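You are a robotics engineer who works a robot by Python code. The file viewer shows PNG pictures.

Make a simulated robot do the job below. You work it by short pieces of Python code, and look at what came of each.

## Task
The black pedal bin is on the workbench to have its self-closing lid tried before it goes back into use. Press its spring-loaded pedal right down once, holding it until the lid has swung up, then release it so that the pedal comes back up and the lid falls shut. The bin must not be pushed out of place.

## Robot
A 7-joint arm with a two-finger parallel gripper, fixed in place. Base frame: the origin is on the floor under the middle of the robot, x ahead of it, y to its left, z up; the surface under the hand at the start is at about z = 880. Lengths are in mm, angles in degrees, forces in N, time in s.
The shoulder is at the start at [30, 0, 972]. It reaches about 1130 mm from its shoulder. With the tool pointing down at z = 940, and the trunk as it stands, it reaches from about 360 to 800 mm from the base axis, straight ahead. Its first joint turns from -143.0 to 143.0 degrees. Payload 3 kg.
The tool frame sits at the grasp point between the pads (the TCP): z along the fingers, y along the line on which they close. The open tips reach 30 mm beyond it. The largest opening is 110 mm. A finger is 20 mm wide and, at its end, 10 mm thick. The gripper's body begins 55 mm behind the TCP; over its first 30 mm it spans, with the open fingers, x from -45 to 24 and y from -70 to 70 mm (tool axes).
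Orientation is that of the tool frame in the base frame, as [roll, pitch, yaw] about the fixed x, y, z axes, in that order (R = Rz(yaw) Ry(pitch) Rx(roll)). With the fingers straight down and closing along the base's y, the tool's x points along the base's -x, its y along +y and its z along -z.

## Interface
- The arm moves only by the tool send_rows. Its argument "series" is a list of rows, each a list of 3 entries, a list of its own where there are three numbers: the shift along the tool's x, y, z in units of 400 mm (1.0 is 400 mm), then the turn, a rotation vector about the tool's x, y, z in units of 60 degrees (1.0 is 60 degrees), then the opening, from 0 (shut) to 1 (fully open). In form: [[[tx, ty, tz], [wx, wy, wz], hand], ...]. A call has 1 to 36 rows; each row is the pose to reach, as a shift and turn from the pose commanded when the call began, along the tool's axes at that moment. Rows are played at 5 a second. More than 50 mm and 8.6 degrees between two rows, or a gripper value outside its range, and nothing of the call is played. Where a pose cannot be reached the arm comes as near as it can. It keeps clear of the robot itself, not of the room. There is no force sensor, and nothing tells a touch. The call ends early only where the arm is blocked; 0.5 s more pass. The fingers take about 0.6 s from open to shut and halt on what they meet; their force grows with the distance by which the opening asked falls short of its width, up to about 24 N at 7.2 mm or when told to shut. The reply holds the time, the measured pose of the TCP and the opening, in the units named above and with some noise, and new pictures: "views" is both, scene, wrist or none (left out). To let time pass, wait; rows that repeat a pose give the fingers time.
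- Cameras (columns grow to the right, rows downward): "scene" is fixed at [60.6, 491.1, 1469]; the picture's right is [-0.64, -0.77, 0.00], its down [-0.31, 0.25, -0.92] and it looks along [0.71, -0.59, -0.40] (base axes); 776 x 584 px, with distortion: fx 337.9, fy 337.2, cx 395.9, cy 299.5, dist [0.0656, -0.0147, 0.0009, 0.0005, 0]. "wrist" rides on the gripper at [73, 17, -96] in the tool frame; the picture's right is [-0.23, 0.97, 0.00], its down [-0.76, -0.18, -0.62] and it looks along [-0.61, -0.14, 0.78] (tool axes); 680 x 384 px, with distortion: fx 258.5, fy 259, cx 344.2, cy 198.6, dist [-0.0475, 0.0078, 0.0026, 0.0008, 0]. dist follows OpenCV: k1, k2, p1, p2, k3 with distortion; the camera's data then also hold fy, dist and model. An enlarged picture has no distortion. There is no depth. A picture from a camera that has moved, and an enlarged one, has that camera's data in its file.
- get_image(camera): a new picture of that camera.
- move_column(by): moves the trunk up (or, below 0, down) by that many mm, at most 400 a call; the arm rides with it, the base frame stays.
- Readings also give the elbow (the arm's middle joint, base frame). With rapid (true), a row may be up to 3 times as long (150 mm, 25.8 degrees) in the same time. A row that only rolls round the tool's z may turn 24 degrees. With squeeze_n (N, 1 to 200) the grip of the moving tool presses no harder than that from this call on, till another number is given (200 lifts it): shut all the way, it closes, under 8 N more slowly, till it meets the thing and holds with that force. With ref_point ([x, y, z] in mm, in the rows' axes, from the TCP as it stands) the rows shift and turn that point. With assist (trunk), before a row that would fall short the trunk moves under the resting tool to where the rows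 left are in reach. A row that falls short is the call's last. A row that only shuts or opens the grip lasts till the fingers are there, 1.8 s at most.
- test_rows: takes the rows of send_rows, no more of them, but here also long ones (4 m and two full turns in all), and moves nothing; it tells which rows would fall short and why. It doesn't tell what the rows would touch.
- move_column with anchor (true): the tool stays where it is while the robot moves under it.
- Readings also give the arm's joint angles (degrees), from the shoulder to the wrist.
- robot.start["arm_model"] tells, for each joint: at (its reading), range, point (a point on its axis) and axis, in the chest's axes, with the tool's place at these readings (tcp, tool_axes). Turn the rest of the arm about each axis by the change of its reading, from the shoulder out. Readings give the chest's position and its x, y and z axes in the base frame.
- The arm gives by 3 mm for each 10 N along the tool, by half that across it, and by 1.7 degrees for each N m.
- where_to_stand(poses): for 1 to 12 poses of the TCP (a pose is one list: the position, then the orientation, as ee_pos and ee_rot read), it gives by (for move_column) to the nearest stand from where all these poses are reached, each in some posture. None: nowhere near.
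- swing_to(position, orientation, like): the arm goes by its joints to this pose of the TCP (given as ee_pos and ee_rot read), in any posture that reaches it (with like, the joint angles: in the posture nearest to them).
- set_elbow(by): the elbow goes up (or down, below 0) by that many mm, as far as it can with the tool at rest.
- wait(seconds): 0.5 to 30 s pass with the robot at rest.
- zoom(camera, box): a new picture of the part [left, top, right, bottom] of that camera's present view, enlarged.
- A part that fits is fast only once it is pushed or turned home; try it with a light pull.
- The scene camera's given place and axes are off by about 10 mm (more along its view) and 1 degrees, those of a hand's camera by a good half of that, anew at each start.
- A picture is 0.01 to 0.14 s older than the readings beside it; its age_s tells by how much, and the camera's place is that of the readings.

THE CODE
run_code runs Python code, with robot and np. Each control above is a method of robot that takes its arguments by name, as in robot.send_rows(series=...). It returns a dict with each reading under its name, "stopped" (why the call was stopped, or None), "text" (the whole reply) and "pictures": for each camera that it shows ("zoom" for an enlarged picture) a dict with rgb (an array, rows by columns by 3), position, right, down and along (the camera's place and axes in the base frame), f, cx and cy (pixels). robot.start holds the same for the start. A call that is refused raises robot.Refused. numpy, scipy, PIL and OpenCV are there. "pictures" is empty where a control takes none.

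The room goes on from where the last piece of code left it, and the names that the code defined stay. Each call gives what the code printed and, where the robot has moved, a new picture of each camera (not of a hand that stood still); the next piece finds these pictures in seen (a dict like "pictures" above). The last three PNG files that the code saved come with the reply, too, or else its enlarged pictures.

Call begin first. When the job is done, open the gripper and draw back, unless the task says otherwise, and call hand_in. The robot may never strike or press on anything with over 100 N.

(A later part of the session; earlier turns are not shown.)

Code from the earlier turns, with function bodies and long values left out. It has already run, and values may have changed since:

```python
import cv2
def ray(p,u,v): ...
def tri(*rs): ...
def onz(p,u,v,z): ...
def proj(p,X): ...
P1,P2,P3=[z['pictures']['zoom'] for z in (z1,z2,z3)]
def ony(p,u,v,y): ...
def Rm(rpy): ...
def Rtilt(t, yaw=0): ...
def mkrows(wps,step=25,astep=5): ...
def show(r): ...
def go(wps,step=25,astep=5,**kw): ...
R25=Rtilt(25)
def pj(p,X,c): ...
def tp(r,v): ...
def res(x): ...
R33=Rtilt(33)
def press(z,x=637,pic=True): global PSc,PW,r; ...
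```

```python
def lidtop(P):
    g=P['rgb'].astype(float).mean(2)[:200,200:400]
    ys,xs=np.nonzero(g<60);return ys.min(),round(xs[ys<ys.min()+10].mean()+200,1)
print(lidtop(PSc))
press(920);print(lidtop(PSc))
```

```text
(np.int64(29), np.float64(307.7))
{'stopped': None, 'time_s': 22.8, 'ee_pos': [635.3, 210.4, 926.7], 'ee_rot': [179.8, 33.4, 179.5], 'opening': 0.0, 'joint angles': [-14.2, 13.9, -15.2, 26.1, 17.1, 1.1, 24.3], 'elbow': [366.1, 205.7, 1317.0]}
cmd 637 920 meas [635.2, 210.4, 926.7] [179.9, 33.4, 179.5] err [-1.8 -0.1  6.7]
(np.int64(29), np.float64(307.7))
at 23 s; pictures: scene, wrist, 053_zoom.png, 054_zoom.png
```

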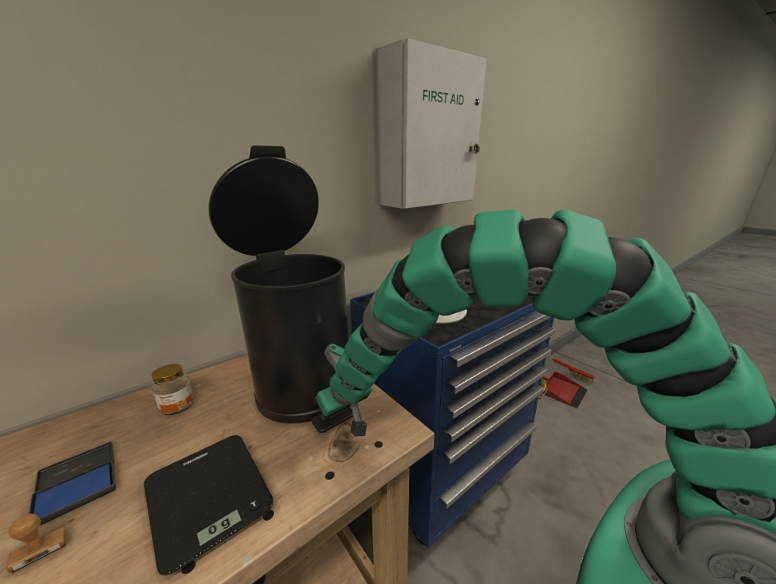

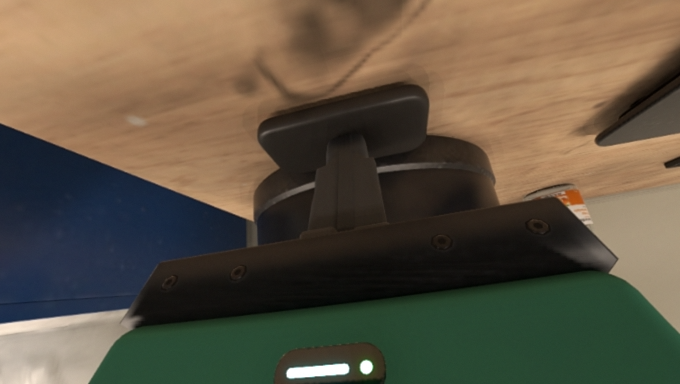

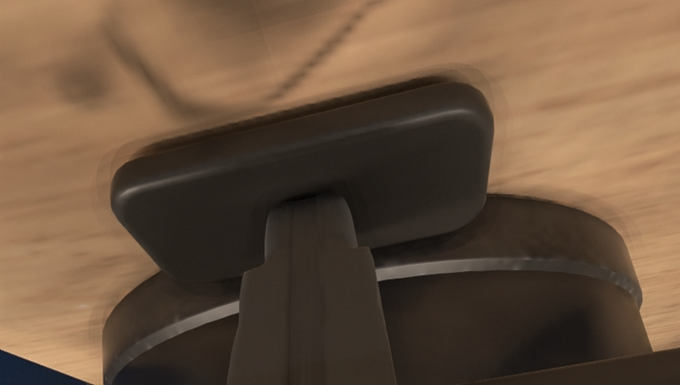

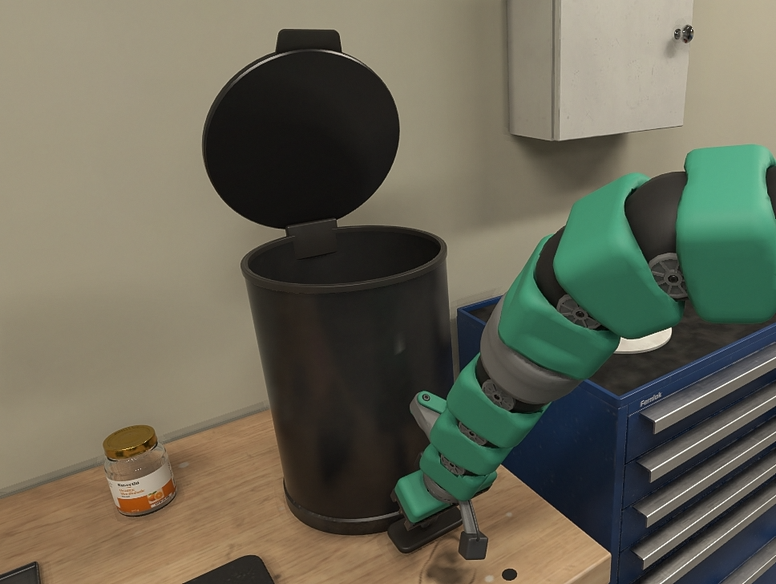

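```python
press(918);print(lidtop(PSc));r=robot.wait(seconds=1);show(r)
```

```text
{'stopped': None, 'time_s': 23.8, 'ee_pos': [635.1, 209.8, 924.8], 'ee_rot': [179.8, 33.6, 179.6], 'opening': 0.0, 'joint angles': [-14.2, 13.9, -15.2, 26.1, 17.2, 1.0, 24.4], 'elbow': [365.6, 207.4, 1313.6]}
cmd 637 918 meas [635.0, 209.8, 924.8] [179.9, 33.8, 179.6] err [-2.  -0.7  6.8]
(np.int64(29), np.float64(307.6))
{'stopped': None, 'time_s': 25.4, 'ee_pos': [635.0, 209.8, 924.8], 'ee_rot': [179.9, 33.8, 179.6], 'opening': 0.0, 'joint angles': [-14.3, 13.9, -15.3, 26.1, 17.2, 1.0, 24.4], 'elbow': [365.6, 207.4, 1313.6]}
at 25 s; pictures: scene, wrist, 058_zoom.png, 059_zoom.png
```

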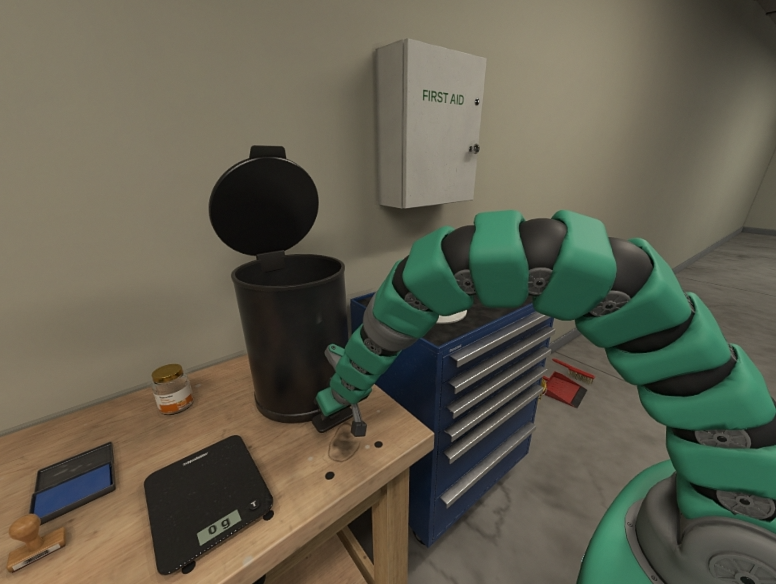

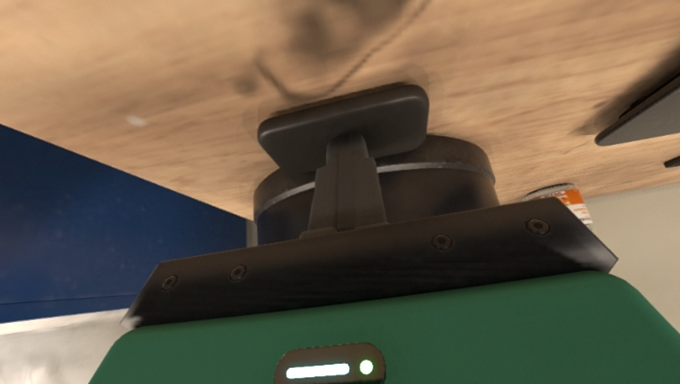

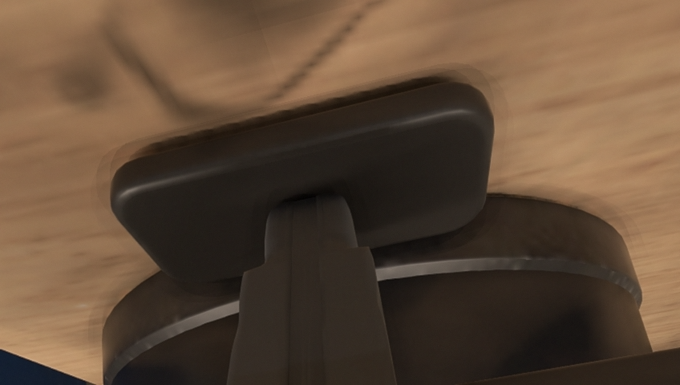

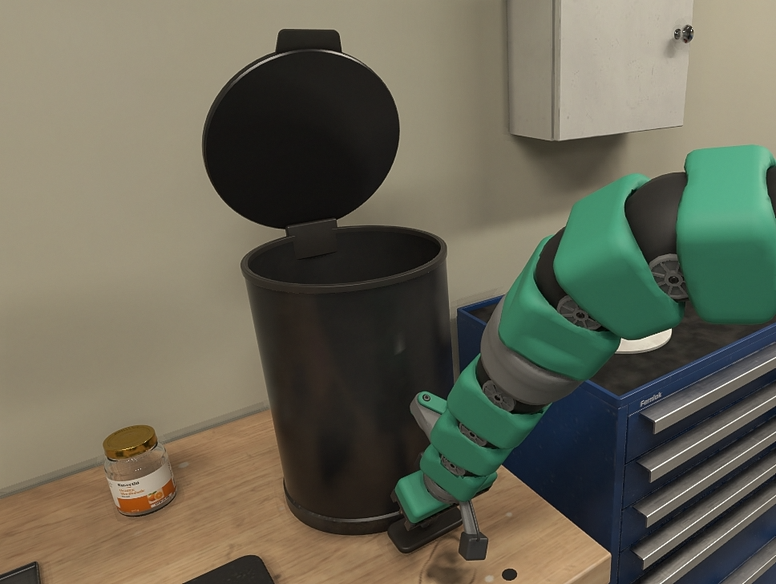

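```python
r=go([([637,210.5,968],R33,0)],step=4)
r=go([([590,210.5,1000],R33,0)],step=12)
r=robot.wait(seconds=2);show(r)
PSc=robot.zoom(camera='scene',box=[210,230,410,450])['pictures']['zoom']
```

```text
{'stopped': None, 'time_s': 28.5, 'ee_pos': [636.5, 210.6, 968.8], 'ee_rot': [179.9, 33.0, 179.7], 'opening': 0.0, 'joint angles': [-14.5, 12.4, -14.0, 25.8, 16.0, 3.1, 22.9], 'elbow': [354.8, 197.2, 1348.5]}
{'stopped': None, 'time_s': 29.8, 'ee_pos': [588.5, 211.5, 999.5], 'ee_rot': [179.8, 33.1, 179.7], 'opening': 0.0, 'joint angles': [-19.9, 9.6, -12.7, 28.4, 16.5, 2.7, 22.7], 'elbow': [307.1, 198.8, 1381.9]}
{'stopped': None, 'time_s': 31.8, 'ee_pos': [589.0, 211.5, 999.1], 'ee_rot': [179.9, 33.0, 179.7], 'opening': 0.0, 'joint angles': [-19.8, 9.7, -12.7, 28.3, 16.5, 2.8, 22.7], 'elbow': [307.1, 198.8, 1381.9]}
at 32 s; pictures: scene, wrist, 065_zoom.png
```

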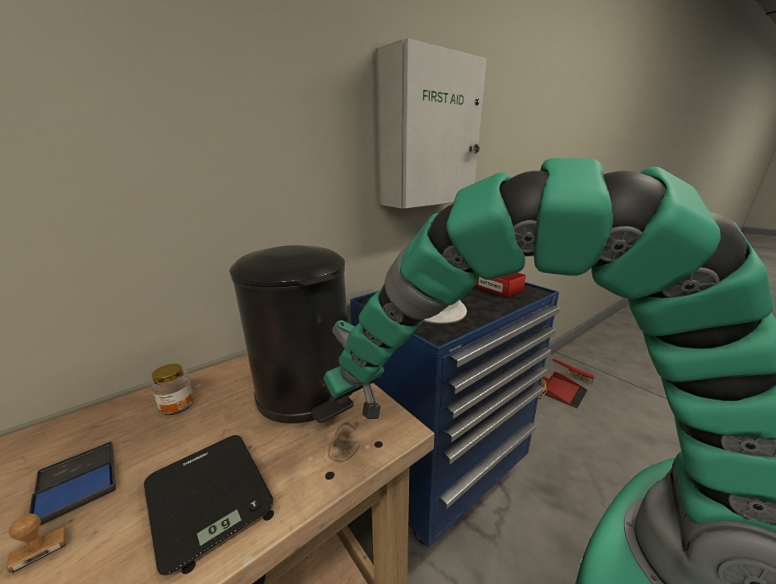

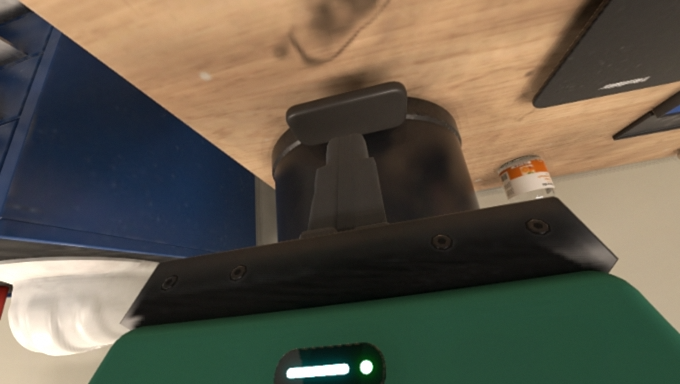

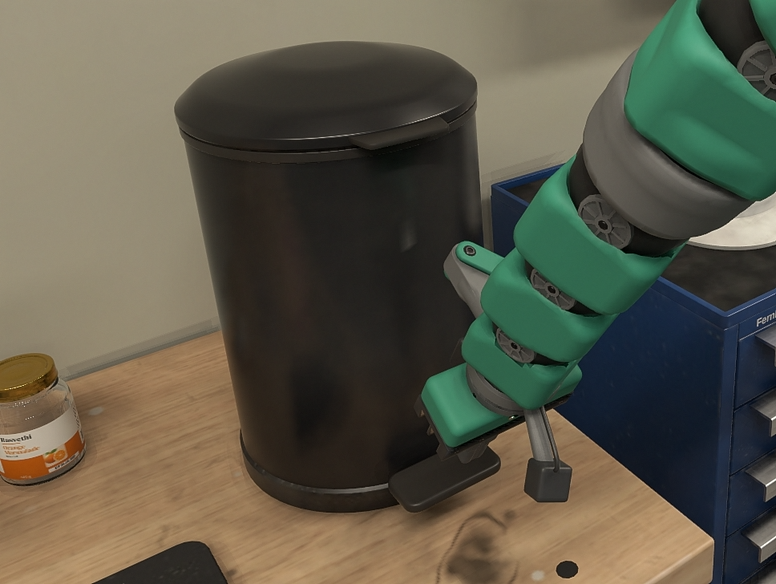

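```python
r=go([([530,208,1060],R25,0),([520,150,1130],Rtilt(12),1),([520,96,1197],Rtilt(0),1)],step=20,astep=3)
PE=robot.zoom(camera='scene',box=[210,230,410,450])['pictures']['zoom']
a=cv2.cvtColor(P1['rgb'],cv2.COLOR_RGB2GRAY).astype(np.float32);b=cv2.cvtColor(PE['rgb'],cv2.COLOR_RGB2GRAY).astype(np.float32)
for n,(y0,y1,x0,x1) in {'lid':(30,175,165,485),'base':(420,525,230,400),'pedal':(430,520,380,510)}.items():
    print(n,cv2.phaseCorrelate(a[y0:y1,x0:x1].copy(),b[y0:y1,x0:x1].copy()))
```

```text
{'stopped': None, 'time_s': 35.3, 'ee_pos': [519.6, 96.1, 1197.1], 'ee_rot': [179.8, 0.2, 180.0], 'opening': 109.9, 'joint angles': [-7.5, 6.3, -2.8, 19.4, 5.4, 27.8, 8.8], 'elbow': [293.2, 61.7, 1513.5]}
lid ((0.002608745856633732, 0.04948530194810985), 0.929110019048055)
base ((-0.030023145849384036, -0.006613393512992616), 0.9991732280440782)
pedal ((0.46686975493561533, 0.05513516602200497), 1.0057445625807522)
at 35 s; pictures: scene, wrist, 068_zoom.png
```

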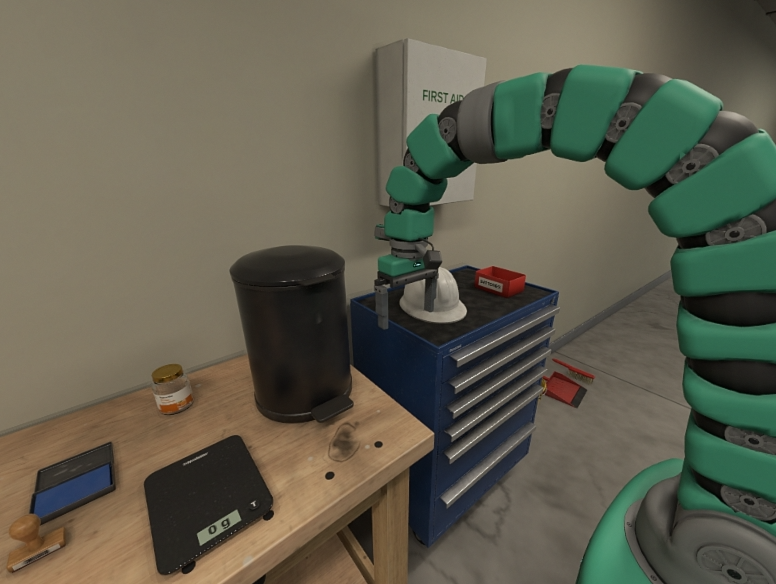

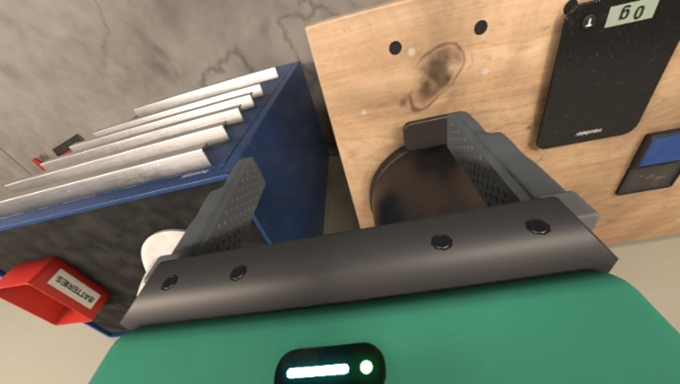

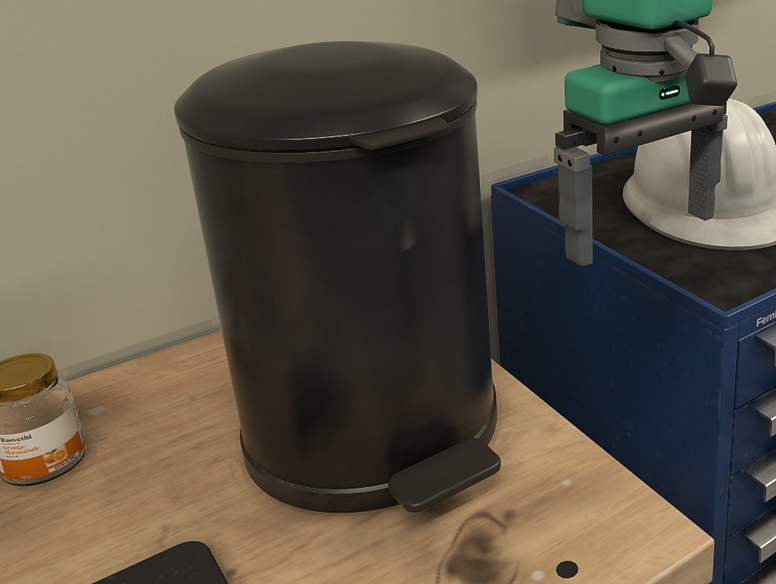

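Request:
hand_in()

```text
Handed in.
```

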